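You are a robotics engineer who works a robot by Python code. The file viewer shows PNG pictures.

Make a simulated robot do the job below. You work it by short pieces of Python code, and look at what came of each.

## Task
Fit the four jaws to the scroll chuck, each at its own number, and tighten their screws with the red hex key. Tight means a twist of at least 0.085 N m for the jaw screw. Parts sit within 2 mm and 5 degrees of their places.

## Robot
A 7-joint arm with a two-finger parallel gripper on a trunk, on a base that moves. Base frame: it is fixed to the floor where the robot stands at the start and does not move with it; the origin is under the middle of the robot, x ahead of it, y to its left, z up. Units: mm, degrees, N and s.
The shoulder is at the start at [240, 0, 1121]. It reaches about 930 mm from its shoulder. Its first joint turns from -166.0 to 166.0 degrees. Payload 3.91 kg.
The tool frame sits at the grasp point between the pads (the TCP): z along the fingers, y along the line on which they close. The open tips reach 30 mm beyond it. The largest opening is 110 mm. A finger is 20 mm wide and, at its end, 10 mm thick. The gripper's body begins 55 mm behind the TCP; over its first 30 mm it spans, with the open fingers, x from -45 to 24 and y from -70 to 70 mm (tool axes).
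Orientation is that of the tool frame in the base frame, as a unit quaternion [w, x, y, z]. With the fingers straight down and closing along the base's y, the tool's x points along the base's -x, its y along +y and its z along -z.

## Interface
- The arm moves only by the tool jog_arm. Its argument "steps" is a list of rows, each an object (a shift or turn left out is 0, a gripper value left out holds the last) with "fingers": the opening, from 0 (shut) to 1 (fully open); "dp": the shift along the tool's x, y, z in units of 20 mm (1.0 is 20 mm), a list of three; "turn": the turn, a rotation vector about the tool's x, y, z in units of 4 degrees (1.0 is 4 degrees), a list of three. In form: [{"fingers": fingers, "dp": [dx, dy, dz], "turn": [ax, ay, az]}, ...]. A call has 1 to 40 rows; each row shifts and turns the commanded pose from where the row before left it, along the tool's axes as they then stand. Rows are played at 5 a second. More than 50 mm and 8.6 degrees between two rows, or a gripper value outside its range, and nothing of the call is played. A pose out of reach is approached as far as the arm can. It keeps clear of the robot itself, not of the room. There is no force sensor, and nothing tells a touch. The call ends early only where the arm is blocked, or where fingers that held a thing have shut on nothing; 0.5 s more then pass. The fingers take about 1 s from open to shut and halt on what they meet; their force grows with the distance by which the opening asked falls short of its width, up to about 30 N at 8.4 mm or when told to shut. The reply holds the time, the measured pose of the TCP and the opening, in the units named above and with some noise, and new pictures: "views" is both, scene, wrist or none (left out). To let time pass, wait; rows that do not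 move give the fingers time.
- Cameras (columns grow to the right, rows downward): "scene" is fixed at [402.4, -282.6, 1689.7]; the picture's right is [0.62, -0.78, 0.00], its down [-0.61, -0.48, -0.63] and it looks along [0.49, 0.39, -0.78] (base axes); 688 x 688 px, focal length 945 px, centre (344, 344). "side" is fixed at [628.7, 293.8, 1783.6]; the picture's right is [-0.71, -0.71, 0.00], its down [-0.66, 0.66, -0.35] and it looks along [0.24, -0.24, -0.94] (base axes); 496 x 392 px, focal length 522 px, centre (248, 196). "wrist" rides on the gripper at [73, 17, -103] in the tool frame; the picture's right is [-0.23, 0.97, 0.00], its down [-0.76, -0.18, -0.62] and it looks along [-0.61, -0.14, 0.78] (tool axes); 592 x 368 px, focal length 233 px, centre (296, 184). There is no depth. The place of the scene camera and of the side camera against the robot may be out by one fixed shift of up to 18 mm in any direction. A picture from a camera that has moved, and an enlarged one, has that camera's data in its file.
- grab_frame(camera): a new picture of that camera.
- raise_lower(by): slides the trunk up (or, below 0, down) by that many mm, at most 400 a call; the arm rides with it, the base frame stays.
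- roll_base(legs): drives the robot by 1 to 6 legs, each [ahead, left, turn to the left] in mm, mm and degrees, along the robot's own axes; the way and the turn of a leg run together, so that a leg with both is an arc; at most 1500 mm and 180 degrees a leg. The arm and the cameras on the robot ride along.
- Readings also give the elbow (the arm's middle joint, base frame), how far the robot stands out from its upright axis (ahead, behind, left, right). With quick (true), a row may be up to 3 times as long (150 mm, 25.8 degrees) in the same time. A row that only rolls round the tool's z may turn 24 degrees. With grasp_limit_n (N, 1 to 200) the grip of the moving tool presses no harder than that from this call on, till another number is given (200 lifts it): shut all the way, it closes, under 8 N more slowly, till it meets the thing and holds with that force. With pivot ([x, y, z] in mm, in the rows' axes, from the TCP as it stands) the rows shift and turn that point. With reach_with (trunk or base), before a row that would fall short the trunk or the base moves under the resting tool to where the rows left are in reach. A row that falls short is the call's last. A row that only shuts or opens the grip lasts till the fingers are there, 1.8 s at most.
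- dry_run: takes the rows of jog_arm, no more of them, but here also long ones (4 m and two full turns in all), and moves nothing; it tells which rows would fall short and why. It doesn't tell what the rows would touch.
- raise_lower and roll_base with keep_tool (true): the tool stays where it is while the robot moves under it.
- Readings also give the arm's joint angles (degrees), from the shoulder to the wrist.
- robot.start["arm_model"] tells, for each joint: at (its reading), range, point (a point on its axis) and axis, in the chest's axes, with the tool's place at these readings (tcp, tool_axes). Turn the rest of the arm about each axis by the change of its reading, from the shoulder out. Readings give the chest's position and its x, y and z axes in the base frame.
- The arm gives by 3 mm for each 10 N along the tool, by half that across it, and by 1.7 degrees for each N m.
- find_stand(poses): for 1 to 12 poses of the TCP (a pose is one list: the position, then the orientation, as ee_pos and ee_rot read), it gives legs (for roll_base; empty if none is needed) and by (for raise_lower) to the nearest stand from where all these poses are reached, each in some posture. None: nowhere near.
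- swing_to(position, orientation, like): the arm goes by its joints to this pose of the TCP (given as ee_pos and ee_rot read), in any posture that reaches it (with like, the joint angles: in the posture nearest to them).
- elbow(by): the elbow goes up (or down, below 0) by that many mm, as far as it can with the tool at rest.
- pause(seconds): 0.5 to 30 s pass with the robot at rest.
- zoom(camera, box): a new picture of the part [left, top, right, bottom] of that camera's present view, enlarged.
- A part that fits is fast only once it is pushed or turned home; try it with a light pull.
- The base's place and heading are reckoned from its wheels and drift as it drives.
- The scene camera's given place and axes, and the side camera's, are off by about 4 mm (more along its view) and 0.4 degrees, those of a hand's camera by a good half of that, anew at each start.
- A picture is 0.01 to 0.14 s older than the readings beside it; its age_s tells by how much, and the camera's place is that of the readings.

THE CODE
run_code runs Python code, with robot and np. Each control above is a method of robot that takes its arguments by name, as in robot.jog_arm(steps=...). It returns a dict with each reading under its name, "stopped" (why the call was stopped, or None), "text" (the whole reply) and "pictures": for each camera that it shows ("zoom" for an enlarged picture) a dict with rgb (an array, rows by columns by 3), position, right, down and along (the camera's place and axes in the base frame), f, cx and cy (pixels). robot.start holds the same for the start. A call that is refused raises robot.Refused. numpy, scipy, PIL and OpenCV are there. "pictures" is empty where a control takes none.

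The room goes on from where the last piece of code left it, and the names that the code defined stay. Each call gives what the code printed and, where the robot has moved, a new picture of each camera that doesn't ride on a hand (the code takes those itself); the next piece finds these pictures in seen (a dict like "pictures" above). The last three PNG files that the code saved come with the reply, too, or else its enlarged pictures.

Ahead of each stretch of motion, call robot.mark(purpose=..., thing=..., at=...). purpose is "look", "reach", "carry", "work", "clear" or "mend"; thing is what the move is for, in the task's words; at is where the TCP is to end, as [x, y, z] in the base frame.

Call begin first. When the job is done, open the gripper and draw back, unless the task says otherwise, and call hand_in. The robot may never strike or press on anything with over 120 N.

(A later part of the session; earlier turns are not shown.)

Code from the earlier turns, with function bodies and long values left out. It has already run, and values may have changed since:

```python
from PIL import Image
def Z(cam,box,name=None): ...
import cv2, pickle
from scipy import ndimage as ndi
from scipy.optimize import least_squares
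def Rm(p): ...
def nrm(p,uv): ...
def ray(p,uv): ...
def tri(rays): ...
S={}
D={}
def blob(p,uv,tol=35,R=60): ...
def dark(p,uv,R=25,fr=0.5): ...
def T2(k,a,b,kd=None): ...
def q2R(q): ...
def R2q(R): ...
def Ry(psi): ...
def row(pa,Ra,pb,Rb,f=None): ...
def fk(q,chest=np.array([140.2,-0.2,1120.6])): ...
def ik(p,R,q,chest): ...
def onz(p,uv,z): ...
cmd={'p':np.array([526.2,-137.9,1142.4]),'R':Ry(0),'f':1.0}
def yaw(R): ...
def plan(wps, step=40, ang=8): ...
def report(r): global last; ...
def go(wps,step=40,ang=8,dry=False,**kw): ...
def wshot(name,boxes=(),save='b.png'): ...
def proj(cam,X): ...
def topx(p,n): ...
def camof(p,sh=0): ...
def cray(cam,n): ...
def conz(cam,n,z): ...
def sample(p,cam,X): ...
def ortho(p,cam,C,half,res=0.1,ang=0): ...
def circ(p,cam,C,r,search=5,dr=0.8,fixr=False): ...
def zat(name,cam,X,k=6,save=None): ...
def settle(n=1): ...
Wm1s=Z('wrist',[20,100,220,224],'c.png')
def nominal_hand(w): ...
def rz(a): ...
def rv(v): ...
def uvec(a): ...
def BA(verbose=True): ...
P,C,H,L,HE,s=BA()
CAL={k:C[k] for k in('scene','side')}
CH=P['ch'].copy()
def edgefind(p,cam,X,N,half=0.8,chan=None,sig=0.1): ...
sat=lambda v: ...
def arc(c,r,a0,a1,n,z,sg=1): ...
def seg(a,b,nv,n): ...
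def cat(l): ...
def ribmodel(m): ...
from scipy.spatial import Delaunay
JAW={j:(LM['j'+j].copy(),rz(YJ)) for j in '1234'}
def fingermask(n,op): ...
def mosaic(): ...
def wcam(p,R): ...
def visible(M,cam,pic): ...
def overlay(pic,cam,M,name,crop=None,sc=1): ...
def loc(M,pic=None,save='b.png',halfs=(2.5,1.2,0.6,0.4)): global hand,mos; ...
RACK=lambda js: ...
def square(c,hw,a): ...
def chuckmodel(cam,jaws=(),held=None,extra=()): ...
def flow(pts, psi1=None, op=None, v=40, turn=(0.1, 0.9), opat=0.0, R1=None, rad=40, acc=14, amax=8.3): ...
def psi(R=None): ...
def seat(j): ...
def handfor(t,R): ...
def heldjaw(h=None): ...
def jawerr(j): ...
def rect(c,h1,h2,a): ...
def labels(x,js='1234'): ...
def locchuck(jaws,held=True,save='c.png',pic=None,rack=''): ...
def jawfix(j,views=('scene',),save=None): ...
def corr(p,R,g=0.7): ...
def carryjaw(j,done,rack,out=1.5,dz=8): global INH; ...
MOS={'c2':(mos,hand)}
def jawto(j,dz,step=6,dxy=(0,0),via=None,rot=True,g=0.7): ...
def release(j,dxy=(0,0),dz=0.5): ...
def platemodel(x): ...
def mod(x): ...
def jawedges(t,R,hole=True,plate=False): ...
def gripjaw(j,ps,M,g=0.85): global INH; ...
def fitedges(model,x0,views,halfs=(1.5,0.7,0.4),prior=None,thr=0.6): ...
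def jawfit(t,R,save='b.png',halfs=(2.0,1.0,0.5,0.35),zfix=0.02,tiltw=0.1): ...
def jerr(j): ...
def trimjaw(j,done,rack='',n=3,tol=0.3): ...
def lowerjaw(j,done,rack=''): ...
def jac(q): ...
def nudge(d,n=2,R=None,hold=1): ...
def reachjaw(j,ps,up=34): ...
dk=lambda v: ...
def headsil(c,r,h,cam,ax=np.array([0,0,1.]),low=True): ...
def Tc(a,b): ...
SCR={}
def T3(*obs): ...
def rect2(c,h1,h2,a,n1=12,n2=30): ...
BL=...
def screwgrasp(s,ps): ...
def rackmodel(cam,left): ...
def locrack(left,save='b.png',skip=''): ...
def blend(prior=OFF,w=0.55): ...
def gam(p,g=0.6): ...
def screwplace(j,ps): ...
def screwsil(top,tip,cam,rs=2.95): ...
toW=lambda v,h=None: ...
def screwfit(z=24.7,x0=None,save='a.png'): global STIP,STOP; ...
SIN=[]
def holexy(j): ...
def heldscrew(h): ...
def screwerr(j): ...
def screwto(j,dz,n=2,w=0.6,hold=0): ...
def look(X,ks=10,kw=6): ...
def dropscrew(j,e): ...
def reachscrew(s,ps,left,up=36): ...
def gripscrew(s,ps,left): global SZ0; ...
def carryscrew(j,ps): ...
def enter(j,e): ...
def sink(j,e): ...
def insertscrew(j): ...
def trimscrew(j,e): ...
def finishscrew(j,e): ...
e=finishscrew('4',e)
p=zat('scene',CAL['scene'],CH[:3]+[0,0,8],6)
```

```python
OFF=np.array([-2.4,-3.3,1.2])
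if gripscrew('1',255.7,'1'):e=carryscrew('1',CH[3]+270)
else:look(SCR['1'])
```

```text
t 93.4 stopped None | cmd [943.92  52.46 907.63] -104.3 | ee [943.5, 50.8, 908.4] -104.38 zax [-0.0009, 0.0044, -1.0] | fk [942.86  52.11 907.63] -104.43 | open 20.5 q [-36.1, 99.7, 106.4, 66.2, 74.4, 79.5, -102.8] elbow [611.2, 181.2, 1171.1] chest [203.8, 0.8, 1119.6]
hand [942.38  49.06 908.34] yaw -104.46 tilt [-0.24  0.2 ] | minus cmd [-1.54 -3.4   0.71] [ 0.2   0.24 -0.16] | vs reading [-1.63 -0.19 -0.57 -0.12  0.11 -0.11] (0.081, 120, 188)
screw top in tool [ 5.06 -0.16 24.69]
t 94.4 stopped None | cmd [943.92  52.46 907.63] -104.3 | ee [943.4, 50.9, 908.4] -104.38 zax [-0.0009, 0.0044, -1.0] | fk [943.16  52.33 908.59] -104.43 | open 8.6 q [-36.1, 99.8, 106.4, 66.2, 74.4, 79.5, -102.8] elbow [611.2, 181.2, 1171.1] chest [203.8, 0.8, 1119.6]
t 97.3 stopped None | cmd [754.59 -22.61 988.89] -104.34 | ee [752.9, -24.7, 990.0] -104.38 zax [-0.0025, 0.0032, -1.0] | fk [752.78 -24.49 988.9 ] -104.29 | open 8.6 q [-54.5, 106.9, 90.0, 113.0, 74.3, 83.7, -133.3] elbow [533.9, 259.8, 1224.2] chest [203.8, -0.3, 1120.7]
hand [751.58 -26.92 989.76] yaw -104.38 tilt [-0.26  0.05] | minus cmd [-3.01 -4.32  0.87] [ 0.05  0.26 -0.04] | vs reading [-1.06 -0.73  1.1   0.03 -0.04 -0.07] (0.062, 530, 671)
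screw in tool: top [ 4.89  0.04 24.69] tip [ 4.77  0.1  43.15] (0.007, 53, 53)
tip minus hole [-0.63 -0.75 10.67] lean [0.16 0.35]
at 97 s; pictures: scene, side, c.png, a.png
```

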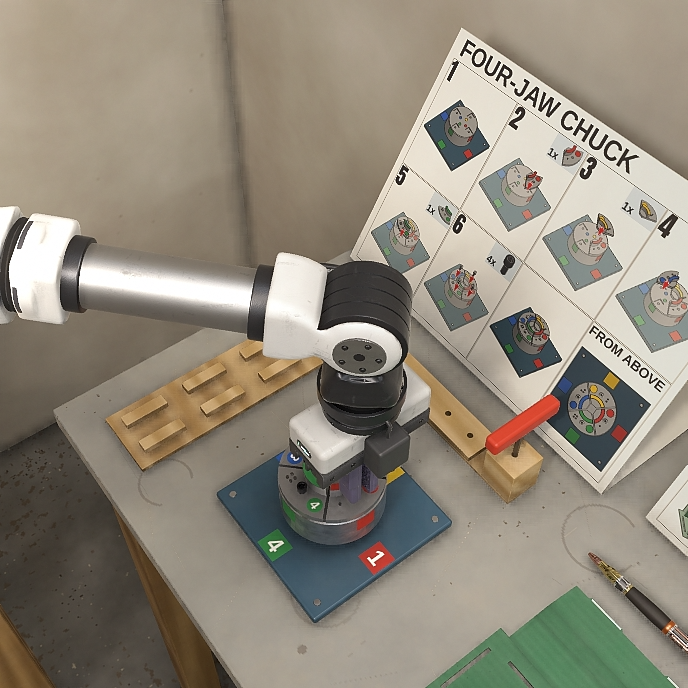

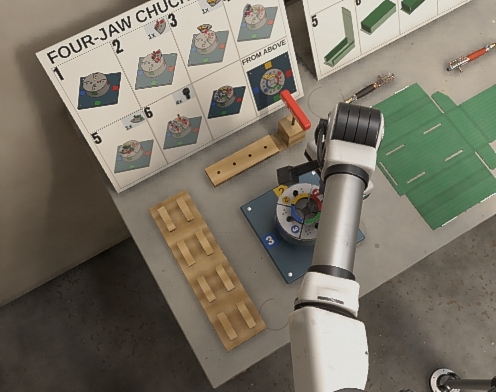

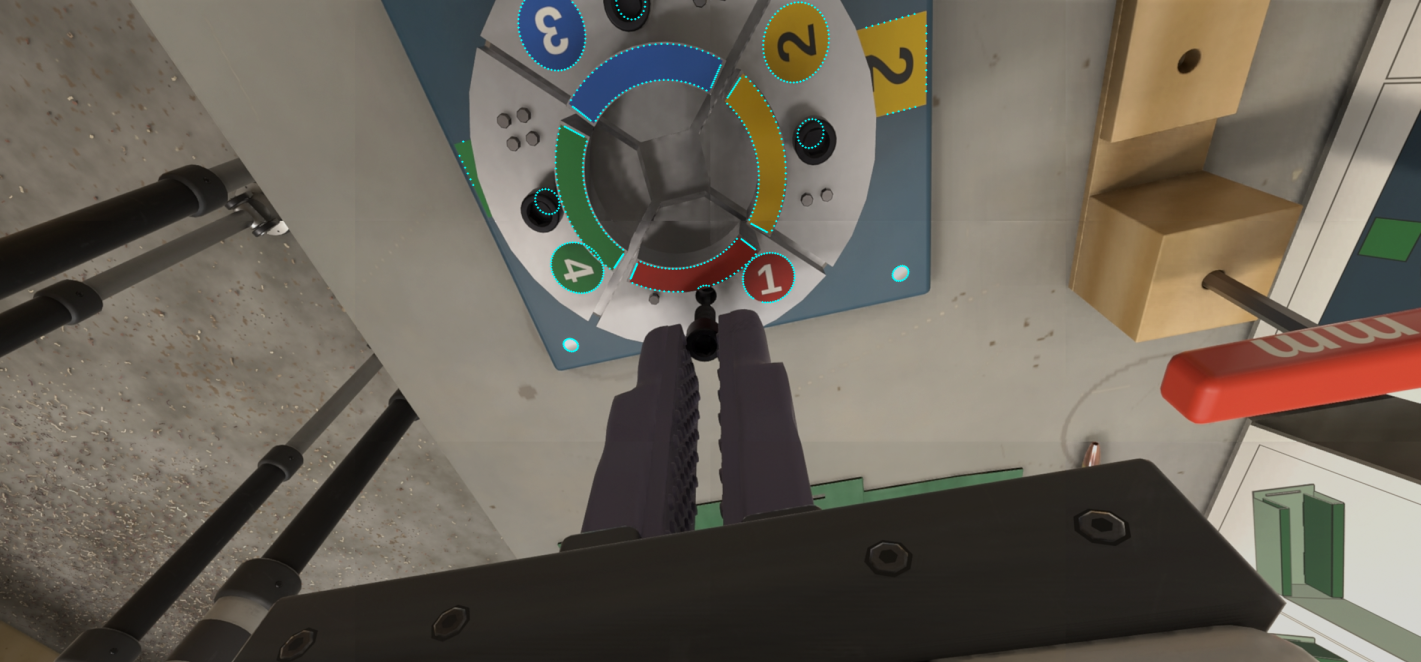

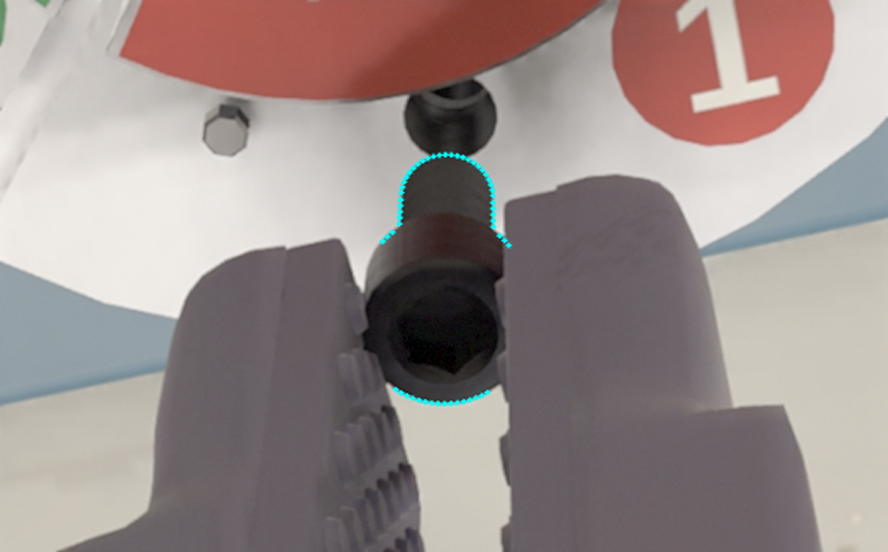

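```python
MOS['h1']=(mos,hand)
RACK=lambda js:sum([jawedges(*JAW[j])[:2 if j in SIN else 3] for j in js],[])
e=screwto('1',1.8,3,0.75);e=finishscrew('1',e)
```

```text
t 98.2 stopped None | cmd [755.07 -22.11 979.94] -104.34 | ee [754.9, -21.4, 982.3] -104.38 zax [-0.0025, 0.0032, -1.0] | fk [753.55 -22.05 980.89] -104.32 | open 8.6 q [-54.6, 106.4, 90.9, 113.1, 75.1, 83.1, -133.1] elbow [528.9, 260.9, 1224.1] chest [203.8, -0.3, 1120.7]
hand [752.53 -24.82 981.61] yaw -104.38 tilt [-0.24  0.04] | minus cmd [-2.54 -2.71  1.67] [ 0.04  0.24 -0.04] | vs reading [-1.22 -1.54  0.43 -0.05  0.09 -0.1 ] (0.055, 512, 608)
tip minus hole [0.32 1.35 2.52] lean [0.14 0.36]
t 98.7 stopped None | cmd [754.85 -23.06 978.82] -104.34 | ee [753.9, -23.1, 979.8] -104.38 zax [-0.0025, 0.0032, -1.0] | fk [753.17 -23.88 979.67] -104.3 | open 8.6 q [-54.4, 106.3, 91.0, 113.2, 75.2, 83.0, -133.4] elbow [534.0, 258.1, 1221.0] chest [203.9, -0.3, 1120.7]
hand [752.5  -26.36 980.53] yaw -104.37 tilt [-0.25  0.06] | minus cmd [-2.35 -3.3   1.71] [ 0.06  0.25 -0.03] | vs reading [-1.58 -0.75 -0.23 -0.05 -0.04 -0.17] (0.058, 510, 608)
tip minus hole [ 0.28 -0.17  1.44] lean [0.15 0.34]
t 99.7 stopped None | cmd [754.65 -22.94 975.58] -104.34 | ee [754.8, -23.6, 976.5] -104.38 zax [-0.0025, 0.0032, -1.0] | fk [753.2  -24.09 976.11] -104.44 | open 8.6 q [-54.3, 106.1, 91.4, 113.3, 75.6, 82.7, -133.4] elbow [535.2, 261.3, 1217.9] chest [203.8, -0.3, 1120.7]
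hand [752.48 -26.25 977.03] yaw -104.37 tilt [-0.26  0.04] | minus cmd [-2.17 -3.31  1.45] [ 0.04  0.26 -0.03] | vs reading [-1.93 -0.28  0.98 -0.02  0.08 -0.1 ] (0.053, 512, 595)
tip minus hole [ 0.26 -0.08 -2.06] lean [0.16 0.36]
t 100.6 stopped None | cmd [754.52 -22.9  968.24] -104.34 | ee [753.6, -22.5, 971.0] -104.38 zax [-0.0025, 0.0032, -1.0] | fk [753.19 -23.31 969.37] -104.42 | open 8.7 q [-54.3, 105.6, 92.1, 113.4, 76.2, 82.2, -133.4] elbow [537.6, 261.7, 1217.5] chest [203.7, -0.3, 1120.7]
hand [752.61 -25.25 970.84] yaw -104.39 tilt [-0.27  0.02] | minus cmd [-1.9  -2.35  2.6 ] [ 0.02  0.27 -0.05] | vs reading [-0.8  -1.57 -0.12  0.11  0.02 -0.05] (0.064, 421, 571)
tip minus hole [ 0.39  0.9  -8.25] lean [0.17 0.38]
at 101 s; pictures: scene, side, a.png
```

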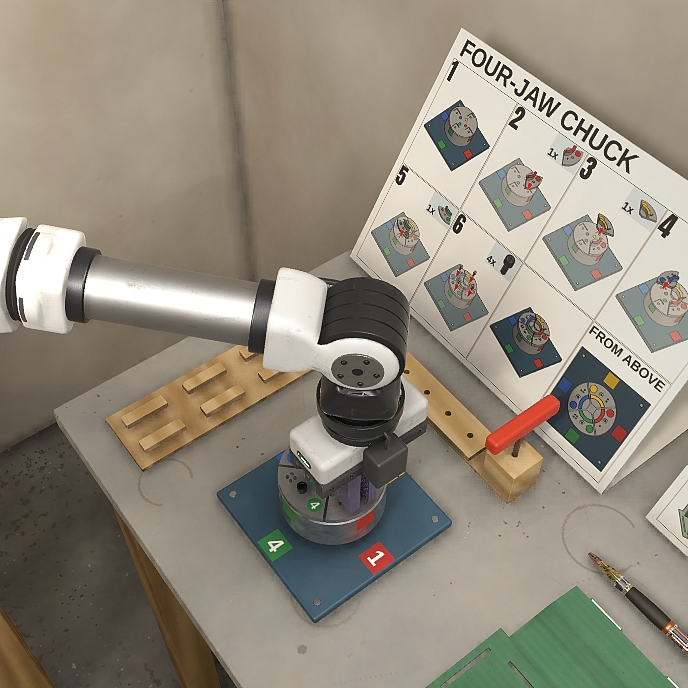

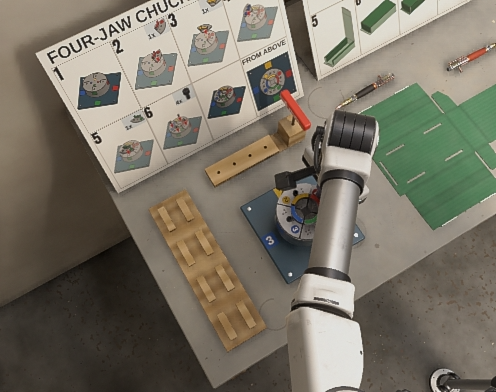

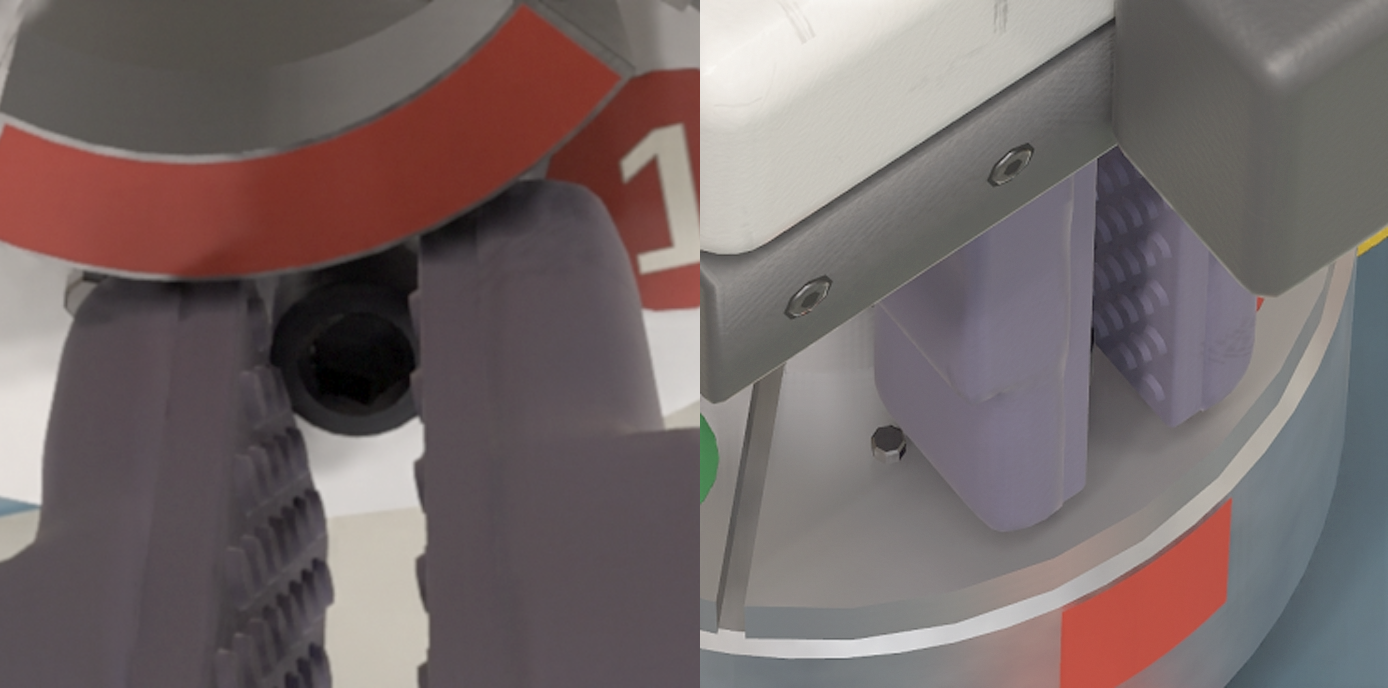

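```python
def redcontour(p,cam,X,wrist=False,n=150):
    im=cv2.GaussianBlur(p['rgb'].astype(np.float32),(0,0),0.8);m=(im[...,0]>1.75*im[...,1])&(im[...,0]>50)
    l,_=ndi.label(m);h,w=m.shape;uv=topx(p,proj(cam,X)).astype(int);uv=uv[(uv[:,0]>=0)&(uv[:,0]<w)&(uv[:,1]>=0)&(uv[:,1]<h)]
    ids=l[uv[:,1],uv[:,0]];ids=ids[ids>0];m=ndi.binary_fill_holes(np.isin(l,np.unique(ids)))
    c=np.vstack([k[:,0] for k in cv2.findContours(m.astype(np.uint8),cv2.RETR_EXTERNAL,cv2.CHAIN_APPROX_NONE)[0]]).astype(float)+.5
    c=c[(c[:,0]>4)&(c[:,0]<w-4)&(c[:,1]>4)&(c[:,1]<h-4)];N=(c-[p['cx'],p['cy']])/p['f']
    if wrist:N=N[~fingermask(N,p['op'])]
    N=N[np.linspace(0,len(N)-1,n).astype(int)];d=np.c_[N,np.ones(len(N))]@cam['R'].T
    return cam['o'],d/np.linalg.norm(d,axis=1)[:,None]
def raybox(o,d,c,R,hd,r):
    o2=R.T@(o-c);d2=d@R;t0=-(d2@o2);lo,hi=t0-70,t0+70
    def f(t):
        q=abs(o2+d2*t[:,None])-(np.array(hd)-r);return np.linalg.norm(np.maximum(q,0),axis=1)+np.minimum(q.max(1),0)-r
    for i in range(32):
        a,b=lo+(hi-lo)*.382,lo+(hi-lo)*.618;k=f(a)<f(b);hi=np.where(k,b,hi);lo=np.where(k,lo,a)
    return f((lo+hi)/2)
Xs=np.array([[902.5,-106.2,966]+t*uvec(CH[3]) for t in(-30,-15,0,15,30)])
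RY=[redcontour(S['key'],CAL['scene'],Xs),redcontour(D['scr'],CAL['side'],Xs),redcontour(Wm1s,C['m1'],Xs)]+[redcontour(MOS[k][0],wcam(*MOS[k][1]),Xs,True) for k in('s4','c2','h1')]
s=least_squares(lambda x:np.concatenate([raybox(o,d,x[:3],rv(x[3:6])@rz(CH[3]),x[6:9],x[9]) for o,d in RY]),[902.5,-106.2,964,0,0,0,45,8,8,3],loss='cauchy',f_scale=0.2,diff_step=None)
print(s.x,np.median(abs(s.fun.reshape(len(RY),-1)),1));KEY=s.x.copy()
KH=[circ(p,c,np.r_[BL[:2],BL[2]],3.2,1.5) for p,c in[(S['key'],CAL['scene']),(MOS['c2'][0],wcam(*MOS['c2'][1]))]];print(KH)
p=zat('scene',CAL['scene'],[902.5,-106.2,920],16);Image.fromarray(gam(p,0.6)['rgb']).save('a.png')
p=zat('wrist',wcam(*hand),[902.5,-106.2,925],6);Image.fromarray(cv2.resize(gam(p,0.6)['rgb'],None,fx=1.6,fy=1.6)).save('b.png')
```

```text
[ 902.54 -106.14  963.2    -1.52    0.51   -0.     42.57    7.82    8.69    3.88] [0.09 0.37 0.19 0.08 0.04 0.39]
[(array([ 902.51, -106.04,  909.53]), np.float64(3.4705897305776), 0.6944444444444444), (array([ 902.64, -106.4 ,  909.53]), np.float64(3.452654085670109), 0.7638888888888888)]
at 101 s; pictures: a.png, b.png
```

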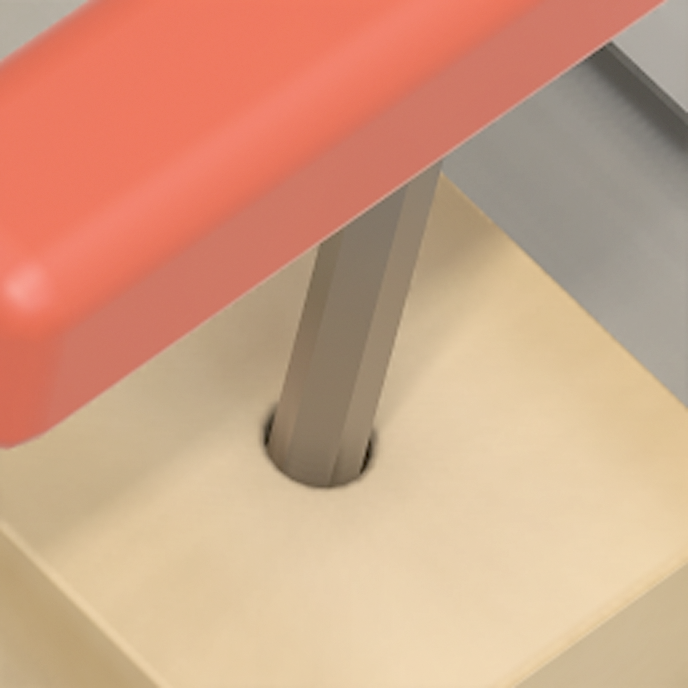

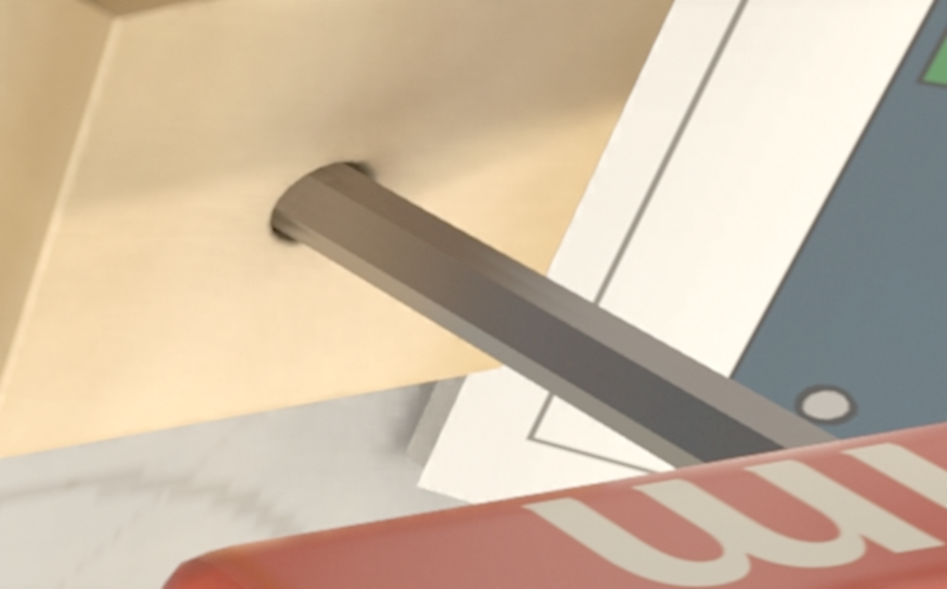

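```python
dropscrew('1',e)
KC=np.array([902.53,-106.15,963.2]);KZ=-18
g=KC+[0,0,KZ];robot.mark(purpose='reach',thing='red hex key',at=g.round(1).tolist())
p=cmd['p'];h=g-[-1.9,-2.3,0.8]+[0,0,6];ps=CH[3]+180
go(flow([p+[0,0,60],np.r_[h[:2],1040],h+[0,0,2]],ps,op=36,opat=0.2,turn=(0.15,0.68),rad=30)+[(h,ps,None)],ang=8.5)
locrack('');print('handle centre in tool',hand[1].T@(KC-hand[0]))
p=zat('scene',CAL['scene'],CH[:3]+[0,0,8],6);Image.fromarray(gam(p,0.8)['rgb']).save('a.png')
for j in '1234':JAW[j]=jawfix(j)
```

```text
t 101.5 stopped None | cmd [754.24 -23.53 969.24] -104.34 | ee [754.6, -25.0, 971.1] -104.38 zax [-0.0037, 0.0047, -1.0] | fk [754.44 -25.52 970.1 ] -104.33 | open 20.5 q [-53.9, 105.7, 92.1, 113.2, 76.2, 82.2, -133.7] elbow [540.0, 263.4, 1218.1] chest [203.8, -0.2, 1120.7]
t 106.3 stopped None | cmd [ 904.43 -103.85  950.4 ] 165.66 | ee [903.4, -106.3, 950.7] 165.86 zax [-0.0037, 0.0025, -1.0] | fk [ 901.92 -104.94  949.51] 165.81 | open 36.5 q [-28.3, 96.1, 92.6, 76.5, 83.4, 89.2, -33.8] elbow [638.2, 141.1, 1159.0] chest [203.8, -0.3, 1120.7]
hand [ 901.01 -106.66  950.66] yaw 165.83 tilt [-0.32  0.18] | minus cmd [-3.42 -2.81  0.26] [0.18 0.32 0.17] | vs reading [-1.64  0.12 -0.14  0.01  0.06 -0.11] (0.066, 154, 220)
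handle centre in tool [  1.27  -0.89 -12.55]
jaw 1 minus seat [-0.18  0.26  0.05] [ 0.01 -0.02  0.14] (0.023, 154, 155)
jaw 2 minus seat [0.14 0.25 0.03] [0.   0.   0.17] (0.023, 135, 140)
jaw 3 minus seat [-0.2   0.28 -0.02] [ 0.    0.   -0.17] (0.022, 151, 152)
jaw 4 minus seat [-0.2   0.36 -0.  ] [0.   0.   0.05] (0.024, 152, 156)
at 106 s; pictures: scene, side, b.png, a.png
```

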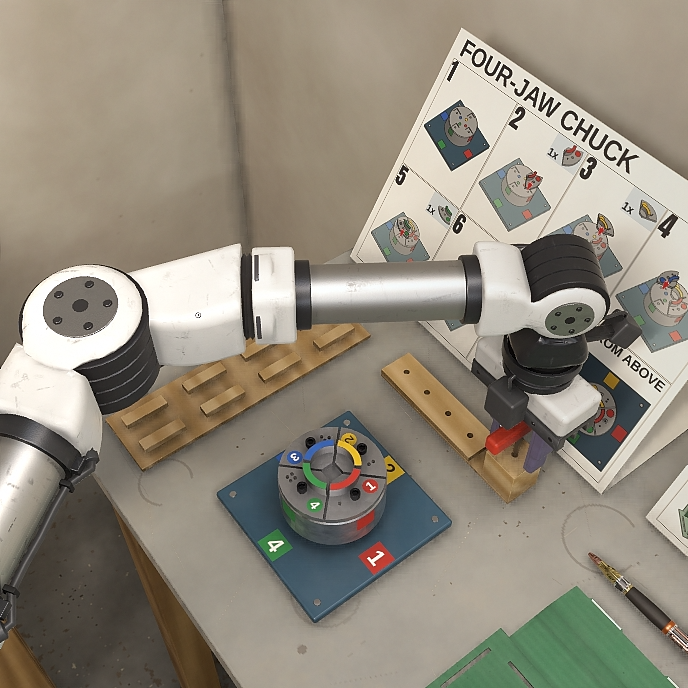

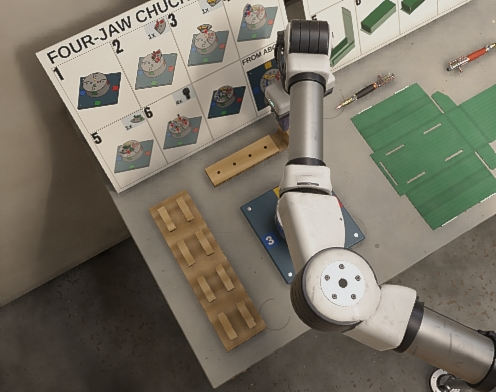

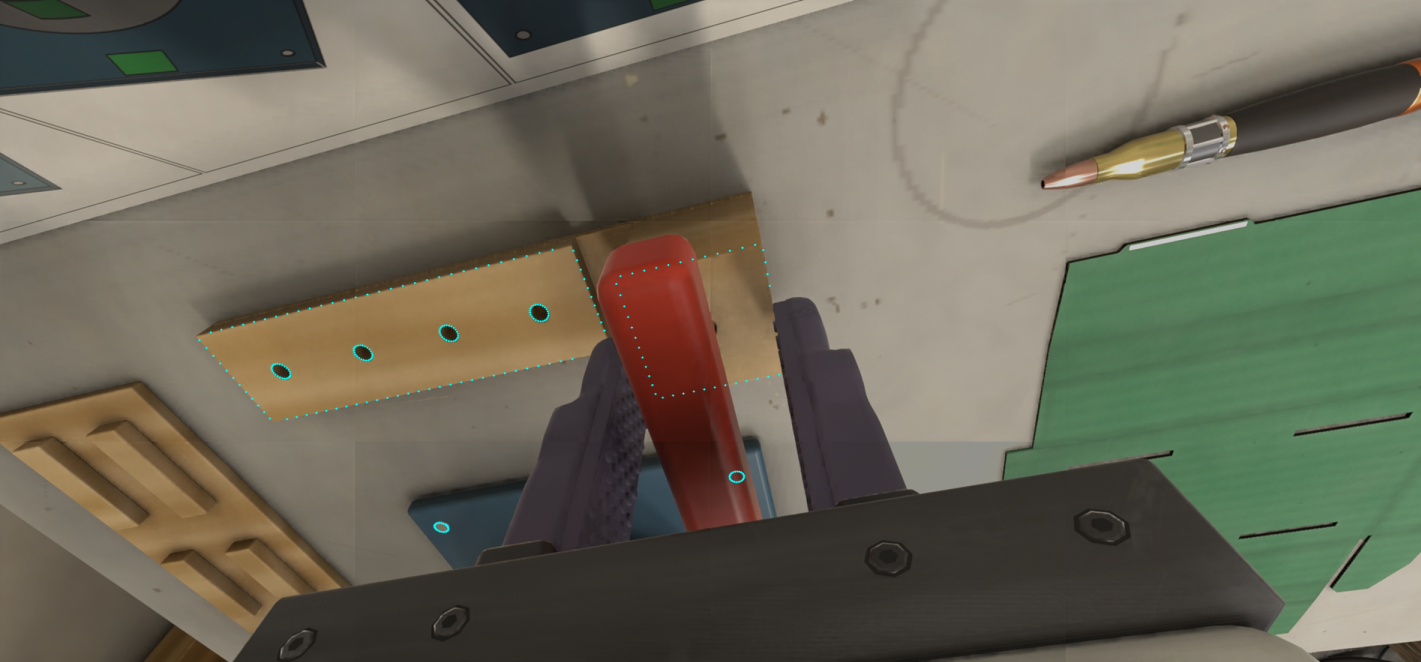

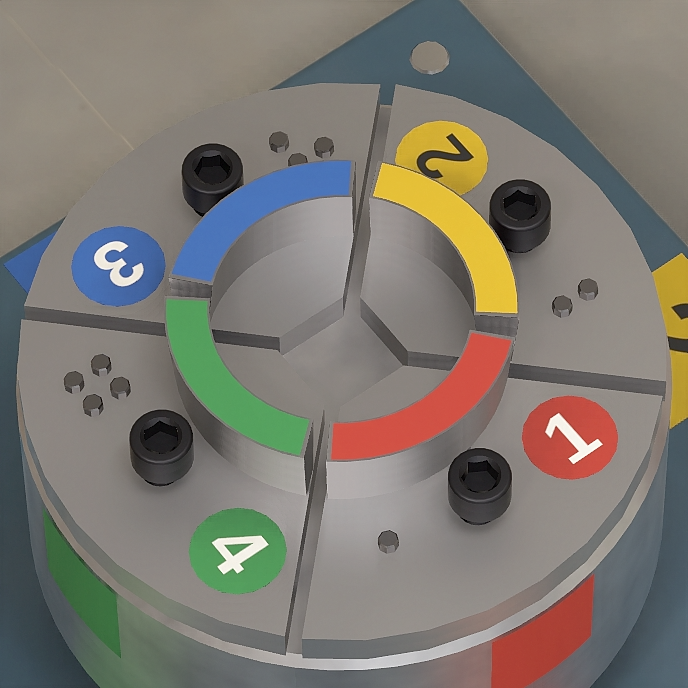

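```python
HEAD={};ims=[]
def hexview(p,cam,X,half=6,res=0.035,a=None):
    im=ortho(p,cam,X,half,res);im=(255*(im.clip(0,255)/110).clip(0,1)**0.7).astype(np.uint8).copy();n=im.shape[0]//2
    if a is not None:
        for k in range(6):
            u=uvec(a+60*k);cv2.line(im,(int(n+3.5/res*u[0]),int(n-3.5/res*u[1])),(int(n+4.4/res*u[0]),int(n-4.4/res*u[1])),(0,255,255),1,cv2.LINE_AA)
    return im
def avgzoom(name,cam,X,k,n=3):
    ps=[zat(name,cam,X,k) for i in range(n)];p=dict(ps[0]);p['rgb']=np.mean([q['rgb'] for q in ps],0).astype(np.float32);return p
for j in '1234':
    X=holexy(j)+[0,0,9.9];p=avgzoom('scene',CAL['scene'],X,14)
    x,e=fitedges(lambda x:[headsil(np.r_[x[:2],X[2]],4.83,6.13,CAL['scene'],low=False)],X[:2],[(p,CAL['scene'])],(1,0.5,0.3));HEAD[j]=np.r_[x,X[2]];print(j,HEAD[j]-seat(j)[0],e)
    ims.append(hexview(p,CAL['scene'],HEAD[j]-[0,0,0.2]))
ims2=[hexview(S['scr'],CAL['scene'],SCR[k]-[0,0,0.2]) for k in '1432']
Image.fromarray(np.vstack([np.hstack(ims),np.hstack(ims2)])).save('a.png')
```

```text
1 [-0.03 -0.    9.93] (0.023, 36, 36)
2 [-0.07 -0.01  9.92] (0.021, 36, 36)
3 [-0.03 -0.02  9.89] (0.022, 36, 36)
4 [ 0.   -0.03  9.9 ] (0.028, 36, 36)
at 106 s; pictures: a.png
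```

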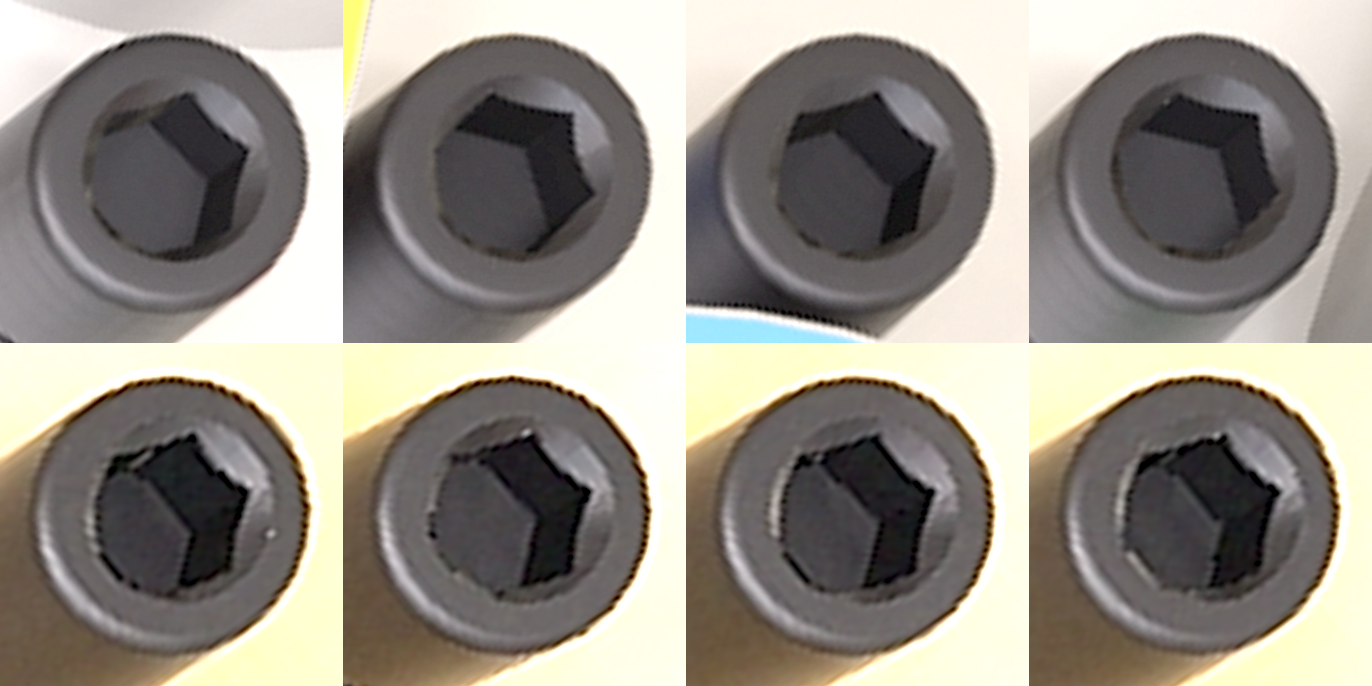

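```python
nudge(KC+[0,0,KZ]-blend([-2.3,-2.8,1.0],0.55)-cmd['p'],2,hold=0)
locrack('',None);e=hand[1].T@(KC-hand[0]);print('handle centre in tool',e)
if abs(e[:2]).max()<0.9:
    go([(cmd['p'],cmd['R'],0)],grasp_limit_n=12)
    locrack('');print('handle centre in tool (if unmoved)',hand[1].T@(KC-hand[0]))
zat('scene',CAL['scene'],KC-[0,0,25],7,'a.png');
```

```text
t 107.0 stopped None | cmd [ 905.45 -103.34  944.61] 165.66 | ee [905.3, -105.1, 944.5] 165.99 zax [-0.0037, 0.0025, -1.0] | fk [ 904.25 -104.63  944.57] 165.83 | open 36.5 q [-28.1, 95.7, 92.9, 76.0, 83.7, 88.8, -33.5] elbow [641.3, 140.3, 1157.0] chest [203.9, -0.3, 1120.7]
hand [ 903.05 -106.15  944.7 ] yaw 165.87 tilt [-0.35  0.22] | minus cmd [-2.4  -2.81  0.09] [0.22 0.35 0.22] | vs reading [-1.32 -1.18 -1.69 -0.04  0.06 -0.12] (0.063, 147, 214)
handle centre in tool [ -0.63   0.08 -18.5 ]
t 108.8 stopped None | cmd [ 905.45 -103.34  944.61] 165.66 | ee [905.3, -105.0, 944.6] 165.99 zax [-0.0037, 0.0025, -1.0] | fk [ 904.02 -104.26  943.92] 165.84 | open 15.6 q [-28.1, 95.7, 93.0, 76.0, 83.7, 88.8, -33.5] elbow [641.3, 140.3, 1157.0] chest [203.8, -0.3, 1120.7]
hand [ 903.11 -105.95  944.8 ] yaw 165.88 tilt [-0.32  0.21] | minus cmd [-2.33 -2.61  0.2 ] [0.21 0.32 0.22] | vs reading [-1.38 -1.1  -1.68 -0.06  0.05 -0.11] (0.052, 154, 215)
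handle centre in tool (if unmoved) [ -0.63   0.3  -18.39]
at 109 s; pictures: scene, side, b.png, a.png
```

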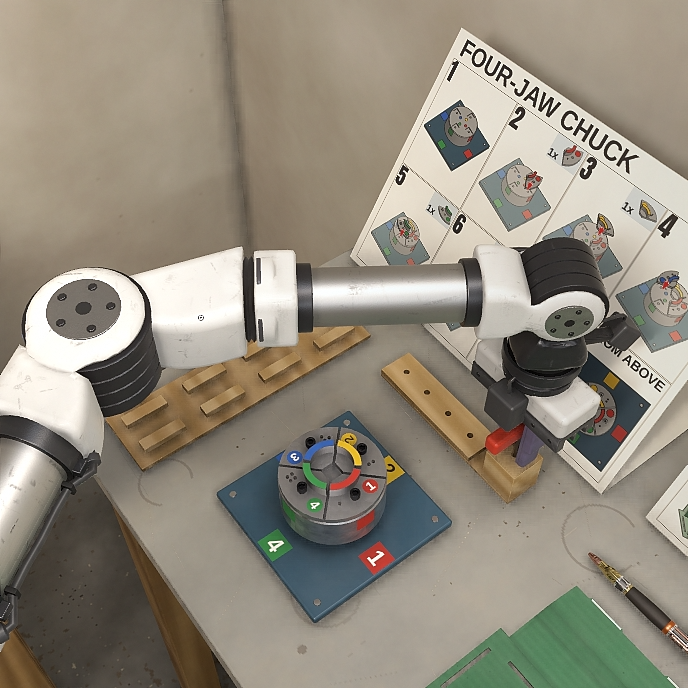

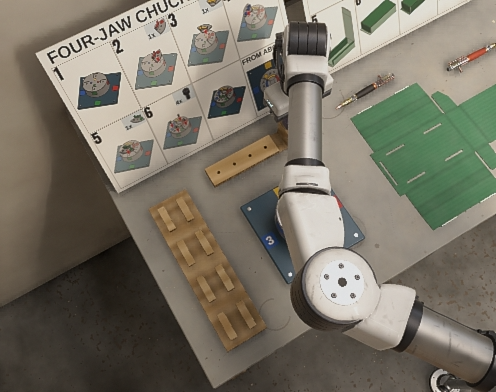

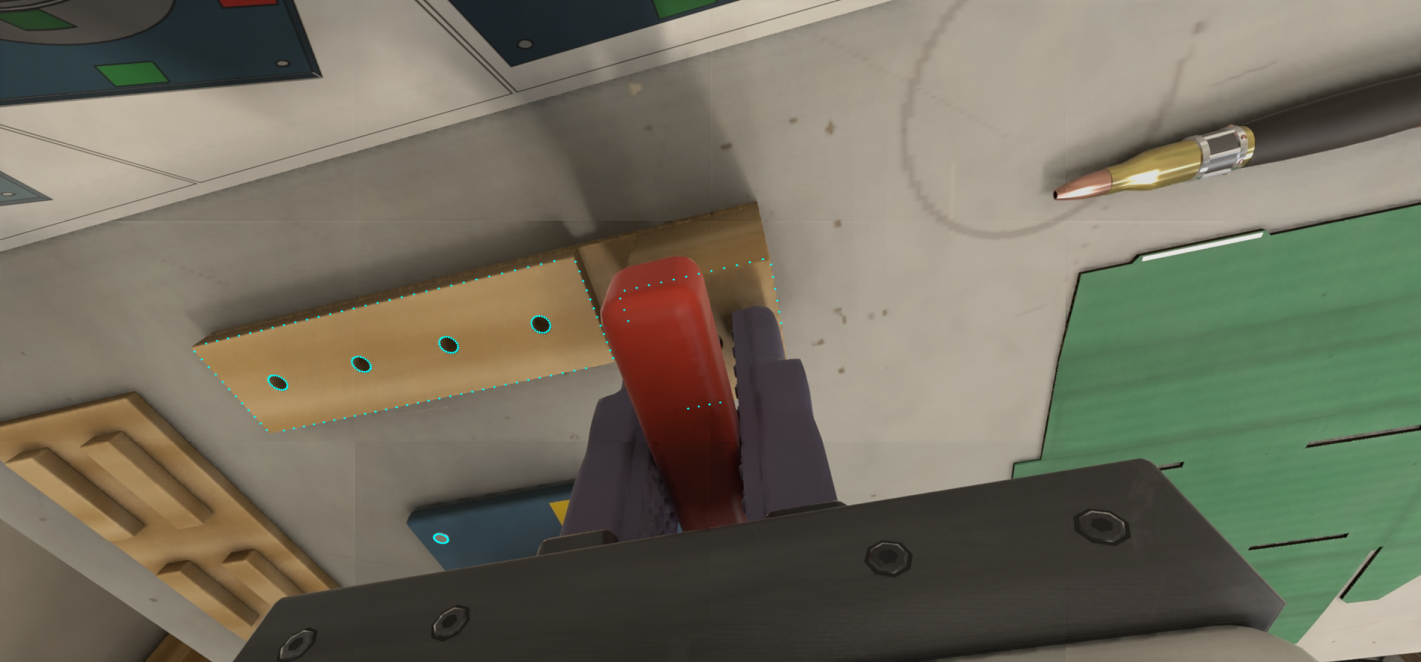

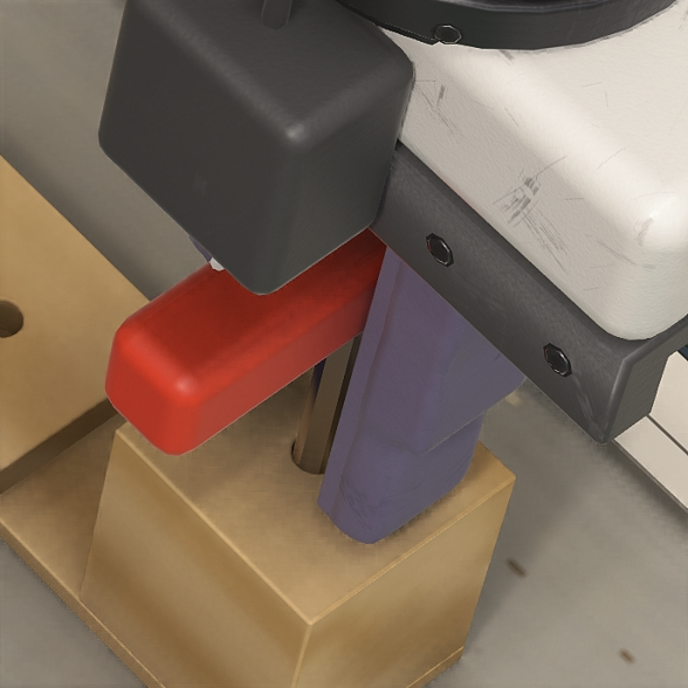

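```python
KEYGRAB=dict(cmd={k:np.copy(v) for k,v in cmd.items()},hand=hand)
robot.mark(purpose='carry',thing='red hex key',at=(HEAD['1']+[0,0,79]).round(1).tolist())
p=cmd['p'].copy();OFF=np.array([-2.5,-3.3,1.2]);hov=HEAD['1']+[0,0,83+12]-OFF
rows0=[(p+[0,0,5],cmd['R'],None),(p+[0,0,18],cmd['R'],None),(p+[0,0,36],cmd['R'],None)]
cmd['p']=p+[0,0,36];wp=flow([np.r_[p[:2],1058],np.r_[hov[:2],1062],hov+[0,0,2]],255.66,turn=(0.18,0.9),rad=40,acc=22);cmd['p']=p
go(rows0+wp+[(hov,255.66,None)],ang=8.5)
def heldkey(h): return np.array([toW([a,b,z],h) for a in(-45,45) for b in(-9.5,9.5) for z in(-29,-8)]+[toW([a,b,84],h) for a in(-4,4) for b in(-4,4)])
locchuck('1234',heldkey)
X=toW([-0.6,0,81]);cam=wcam(*hand);M=[(*arc(X,2.9,0,340,18,X[2]),None)]
pw=zat('wrist',cam,X,8);ps_=zat('scene',CAL['scene'],X+[0,0,8],10)
overlay(gam(pw,0.7),cam,M,'a.png',sc=1.6);overlay(gam(ps_,0.7),CAL['scene'],M,'b.png')
```

```text
t 113.1 stopped None | cmd [ 755.97  -18.18 1039.64] -104.34 | ee [755.6, -19.8, 1040.2] -104.38 zax [-0.0044, -0.0009, -1.0] | fk [ 753.84  -19.64 1039.17] -104.32 | open 15.6 q [-55.3, 106.6, 82.6, 110.6, 71.6, 90.9, -132.2] elbow [529.3, 260.3, 1227.5] chest [203.9, -0.3, 1120.6]
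hand [ 752.79  -22.01 1040.44] yaw -104.44 tilt [-0.29 -0.08] | minus cmd [-3.19 -3.83  0.81] [-0.08  0.29 -0.1 ] | vs reading [-1.23 -1.69  0.29  0.04 -0.06 -0.1 ] (0.076, 442, 601)
at 113 s; pictures: scene, side, c.png, a.png, b.png
```

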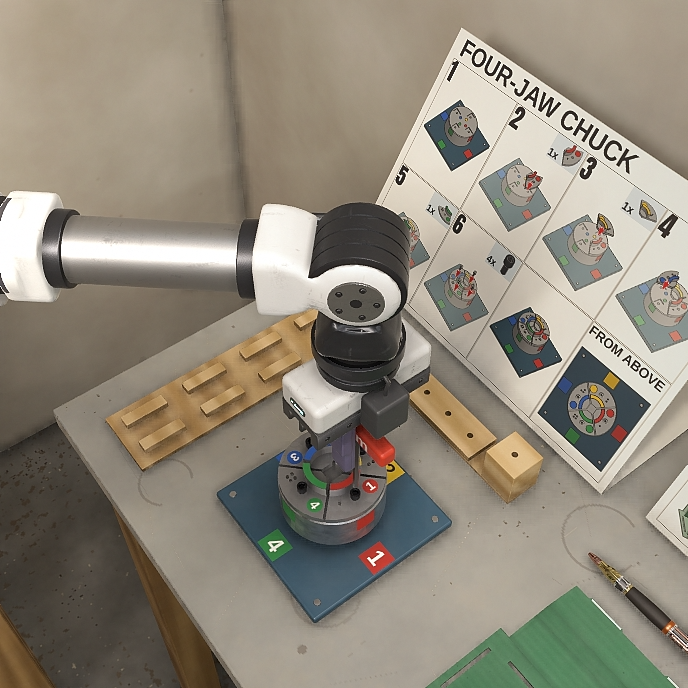

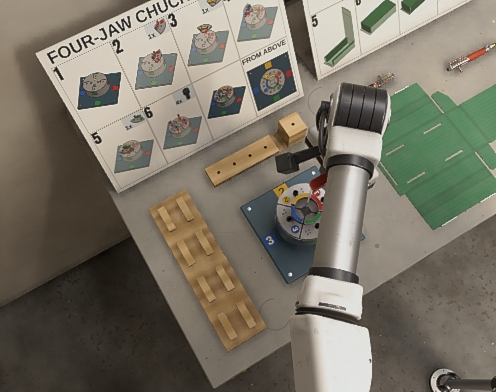

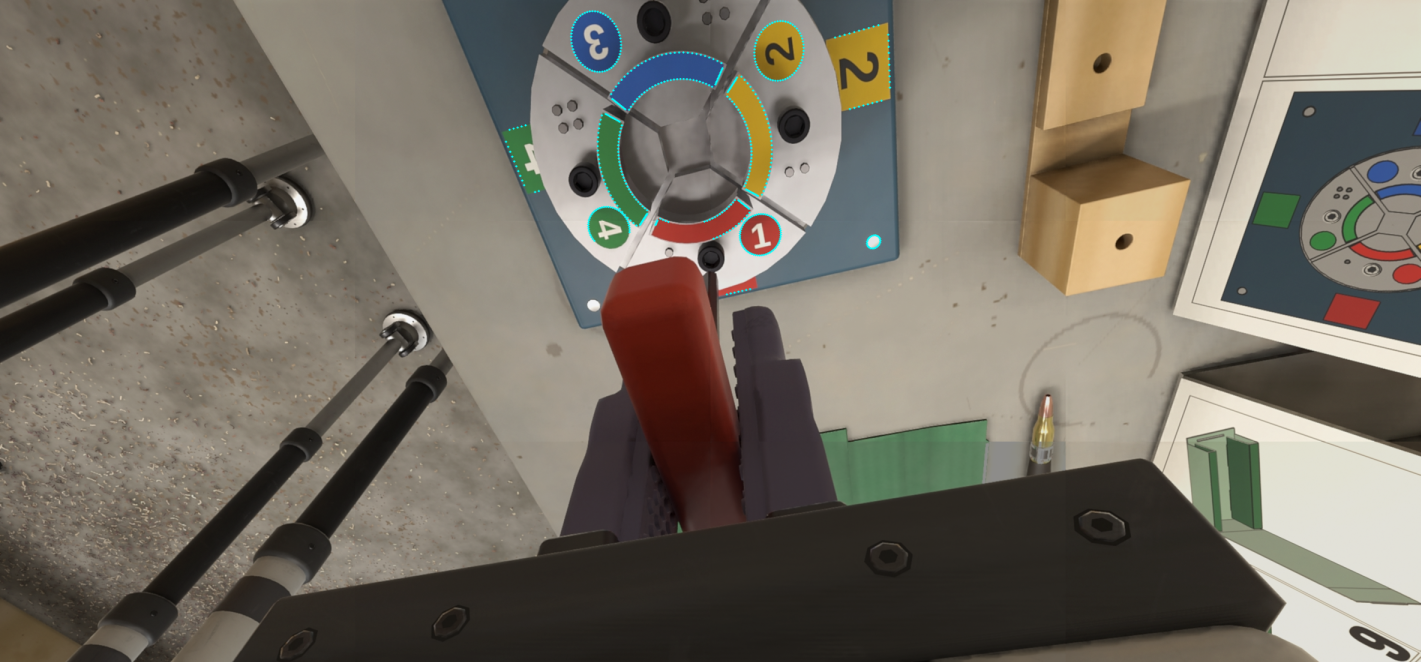

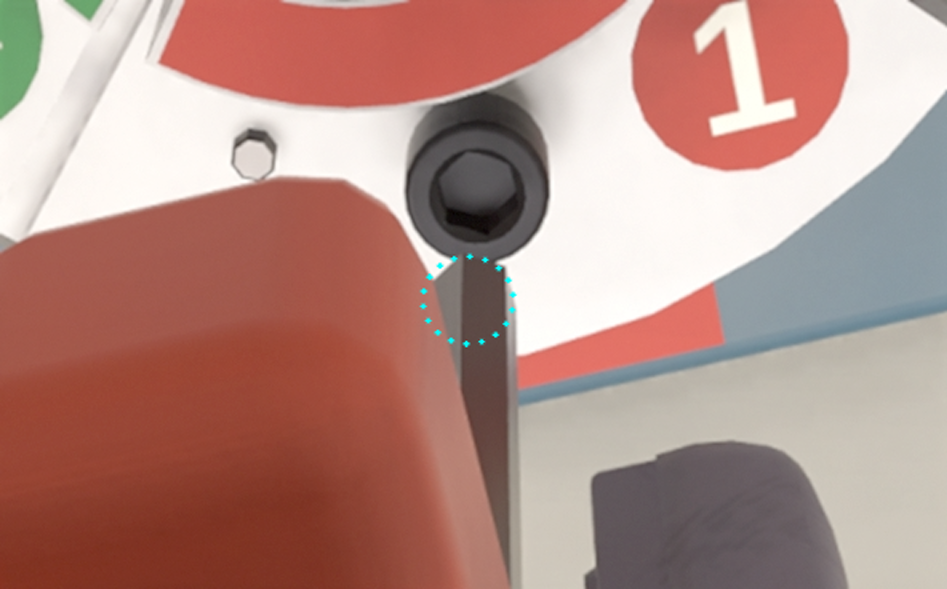

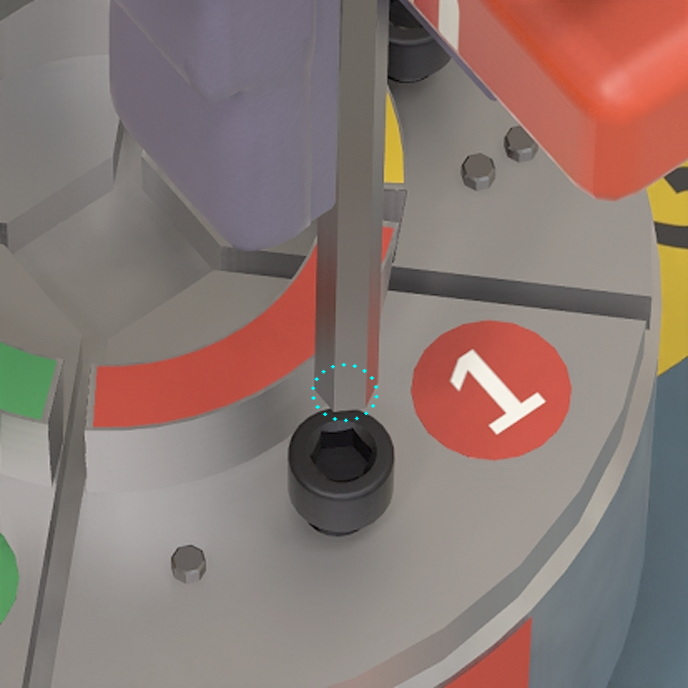

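```python
KT=np.array([-0.6,0,80.3]);KY=0.;KTOP=np.array([-0.6,0,-18.5]);KR=2.88
HB=np.array([[a,b,z] for a in(-44,43) for b,z in[(-8.2,-27),(8.2,-27),(-8.2,-12.5),(8.2,-12.5),(-6,-9.5),(6,-9.5)]])
def keyedges(tip,ky,cam,r=None,zmin=0,mask=None,ref=None):
    r=r or KR;T=toW(tip);ax=toW(KTOP)-T;ax/=np.linalg.norm(ax);v=cam['o']-toW(KT if ref is None else ref)
    y0=yaw(hand[1]);X=[];N=[];Tn=[];side=np.cross(ax,v);side/=np.linalg.norm(side)
    vis=[uvec(y0+KY+60*k+30)@v>0.05*np.linalg.norm(v[:2]) for k in range(6)]
    for k in range(6):
        a=y0+ky+60*k;c0,c1=T+r*uvec(a),T+r*uvec(a+60)
        if vis[k] or vis[k-1]:
            for t in np.linspace(max(1.2,zmin),max(1.2,zmin)+14,10):X.append(c0+t*ax);N.append(side);Tn.append(ax)
        if vis[k] and zmin<=0:
            for t in np.linspace(0.15,0.85,7):X.append(c0+(c1-c0)*t);N.append(uvec(a+30));Tn.append((c1-c0)/r)
    X,N,Tn=map(np.array,(X,N,Tn))
    if mask is not None:X,N,Tn=X[mask],N[mask],Tn[mask]
    return X,N,None,Tn
def keyfit(w=(0.03,0.03,0.03,0.03),zmin=0,fitr=False,halfs=(0.9,0.5,0.3),save='a.png'):
    cam=wcam(*hand);X=toW(KT);pw=avgzoom('wrist',cam,X,7,2);ps_=avgzoom('scene',CAL['scene'],X+[0,0,5],12,2)
    m=Delaunay(proj(HE,HB)).find_simplex(proj(cam,keyedges(KT,KY,cam,zmin=zmin)[0]))<0
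    mod=lambda x:[keyedges(x[:3],x[3],cam,x[4],zmin,m),keyedges(x[:3],x[3],CAL['scene'],x[4],zmin)]
    x0=np.r_[KT,KY,KR];x,e=fitedges(mod,x0,[(pw,cam,[0]),(ps_,CAL['scene'],[1])],halfs,prior=lambda x:(x-x0)*np.r_[w,0.01 if fitr else 5],thr=0.25)
    print('key tip in tool',x,e)
    if save:
        M=mod(x);overlay(gam(pw,0.7),cam,[M[0][:3]],'t1.png',[130,0,470,368],688/368);overlay(gam(ps_,0.7),CAL['scene'],[M[1][:3]],'t2.png')
        Image.fromarray(np.hstack([np.array(Image.open('t1.png'))[:688],np.array(Image.open('t2.png'))])).save(save);import os;os.remove('t1.png');os.remove('t2.png')
    return x
x=keyfit(fitr=True);KT,KY,KR=x[:3],x[3],x[4]
x=keyfit(fitr=True);KT,KY,KR=x[:3],x[3],x[4]
def hexangle(j,views=('scene',),X=None,show=False):
    X=HEAD[j] if X is None else X;sc=np.zeros(60);ims=[]
    for nm in views:
        cam=CAL['scene'] if nm=='scene' else wcam(*hand);p=avgzoom(nm,cam,X,12 if nm=='scene' else 8,2)
        g=ortho(p,cam,X,3.2,0.08).mean(2);n=g.shape[0]//2;u=np.arange(-n,n+1)*0.08;A,B=np.meshgrid(u,-u);d=X-cam['o'];d=d[:2]/-d[2];ok=np.hypot(A,B)<3.0
        t=np.arange(0,3.2,0.1)[:,None];PX,PY=A[ok]+d[0]*t,B[ok]+d[1]*t;cone=np.hypot(PX,PY)>3.3-t;gg=g[ok]-g[ok].mean();gg/=np.linalg.norm(gg)
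        for a in range(60):
            out=np.max([abs(PX*np.cos(np.radians(a+30+60*k))+PY*np.sin(np.radians(a+30+60*k))) for k in range(3)],0)>2.55
            solid=out&cone;i=solid.argmax(0);idx=np.arange(len(i));wall=(solid.any(0)&(i>0)&~out[i-1,idx]).astype(float);wall-=wall.mean();sc[a]-=wall@gg/np.linalg.norm(wall)
        ims.append((p,cam))
    sc=ndi.gaussian_filter1d(sc,1.0,mode='wrap')/len(views);a=sc.argmax();l,c,r=sc[a-1],sc[a],sc[(a+1)%60];a=a+0.5*(l-r)/(l-2*c+r)
    if show:Image.fromarray(np.hstack([hexview(p,cam,X-[0,0,0.3],a=a) for p,cam in ims])).save(show)
    return round(float(a%60),1),round(float(c),2),round(float(c-sc.min()),2)
print(hexangle('1'),hexangle('1',('wrist',)),hexangle('1',('scene','wrist'),show='b.png'),hexangle('4'),hexangle('2',('wrist',)))
print('tip minus head',toW(KT)-HEAD['1'],'key angle',(yaw(hand[1])+KY)%60)
```

```text
key tip in tool [-0.3   0.34 80.69  0.04  2.91] (0.025, 107, 113)
key tip in tool [-0.3   0.34 80.69  0.04  2.91] (0.024, 110, 116)
(16.1, 0.53, 0.2) (16.6, 0.62, 0.07) (16.2, 0.58, 0.13) (45.0, 0.45, 0.18) (48.7, 0.45, 0.04)
tip minus head [-0.84 -1.02 13.92] key angle 15.598975612936016
at 113 s; pictures: a.png, b.png
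```

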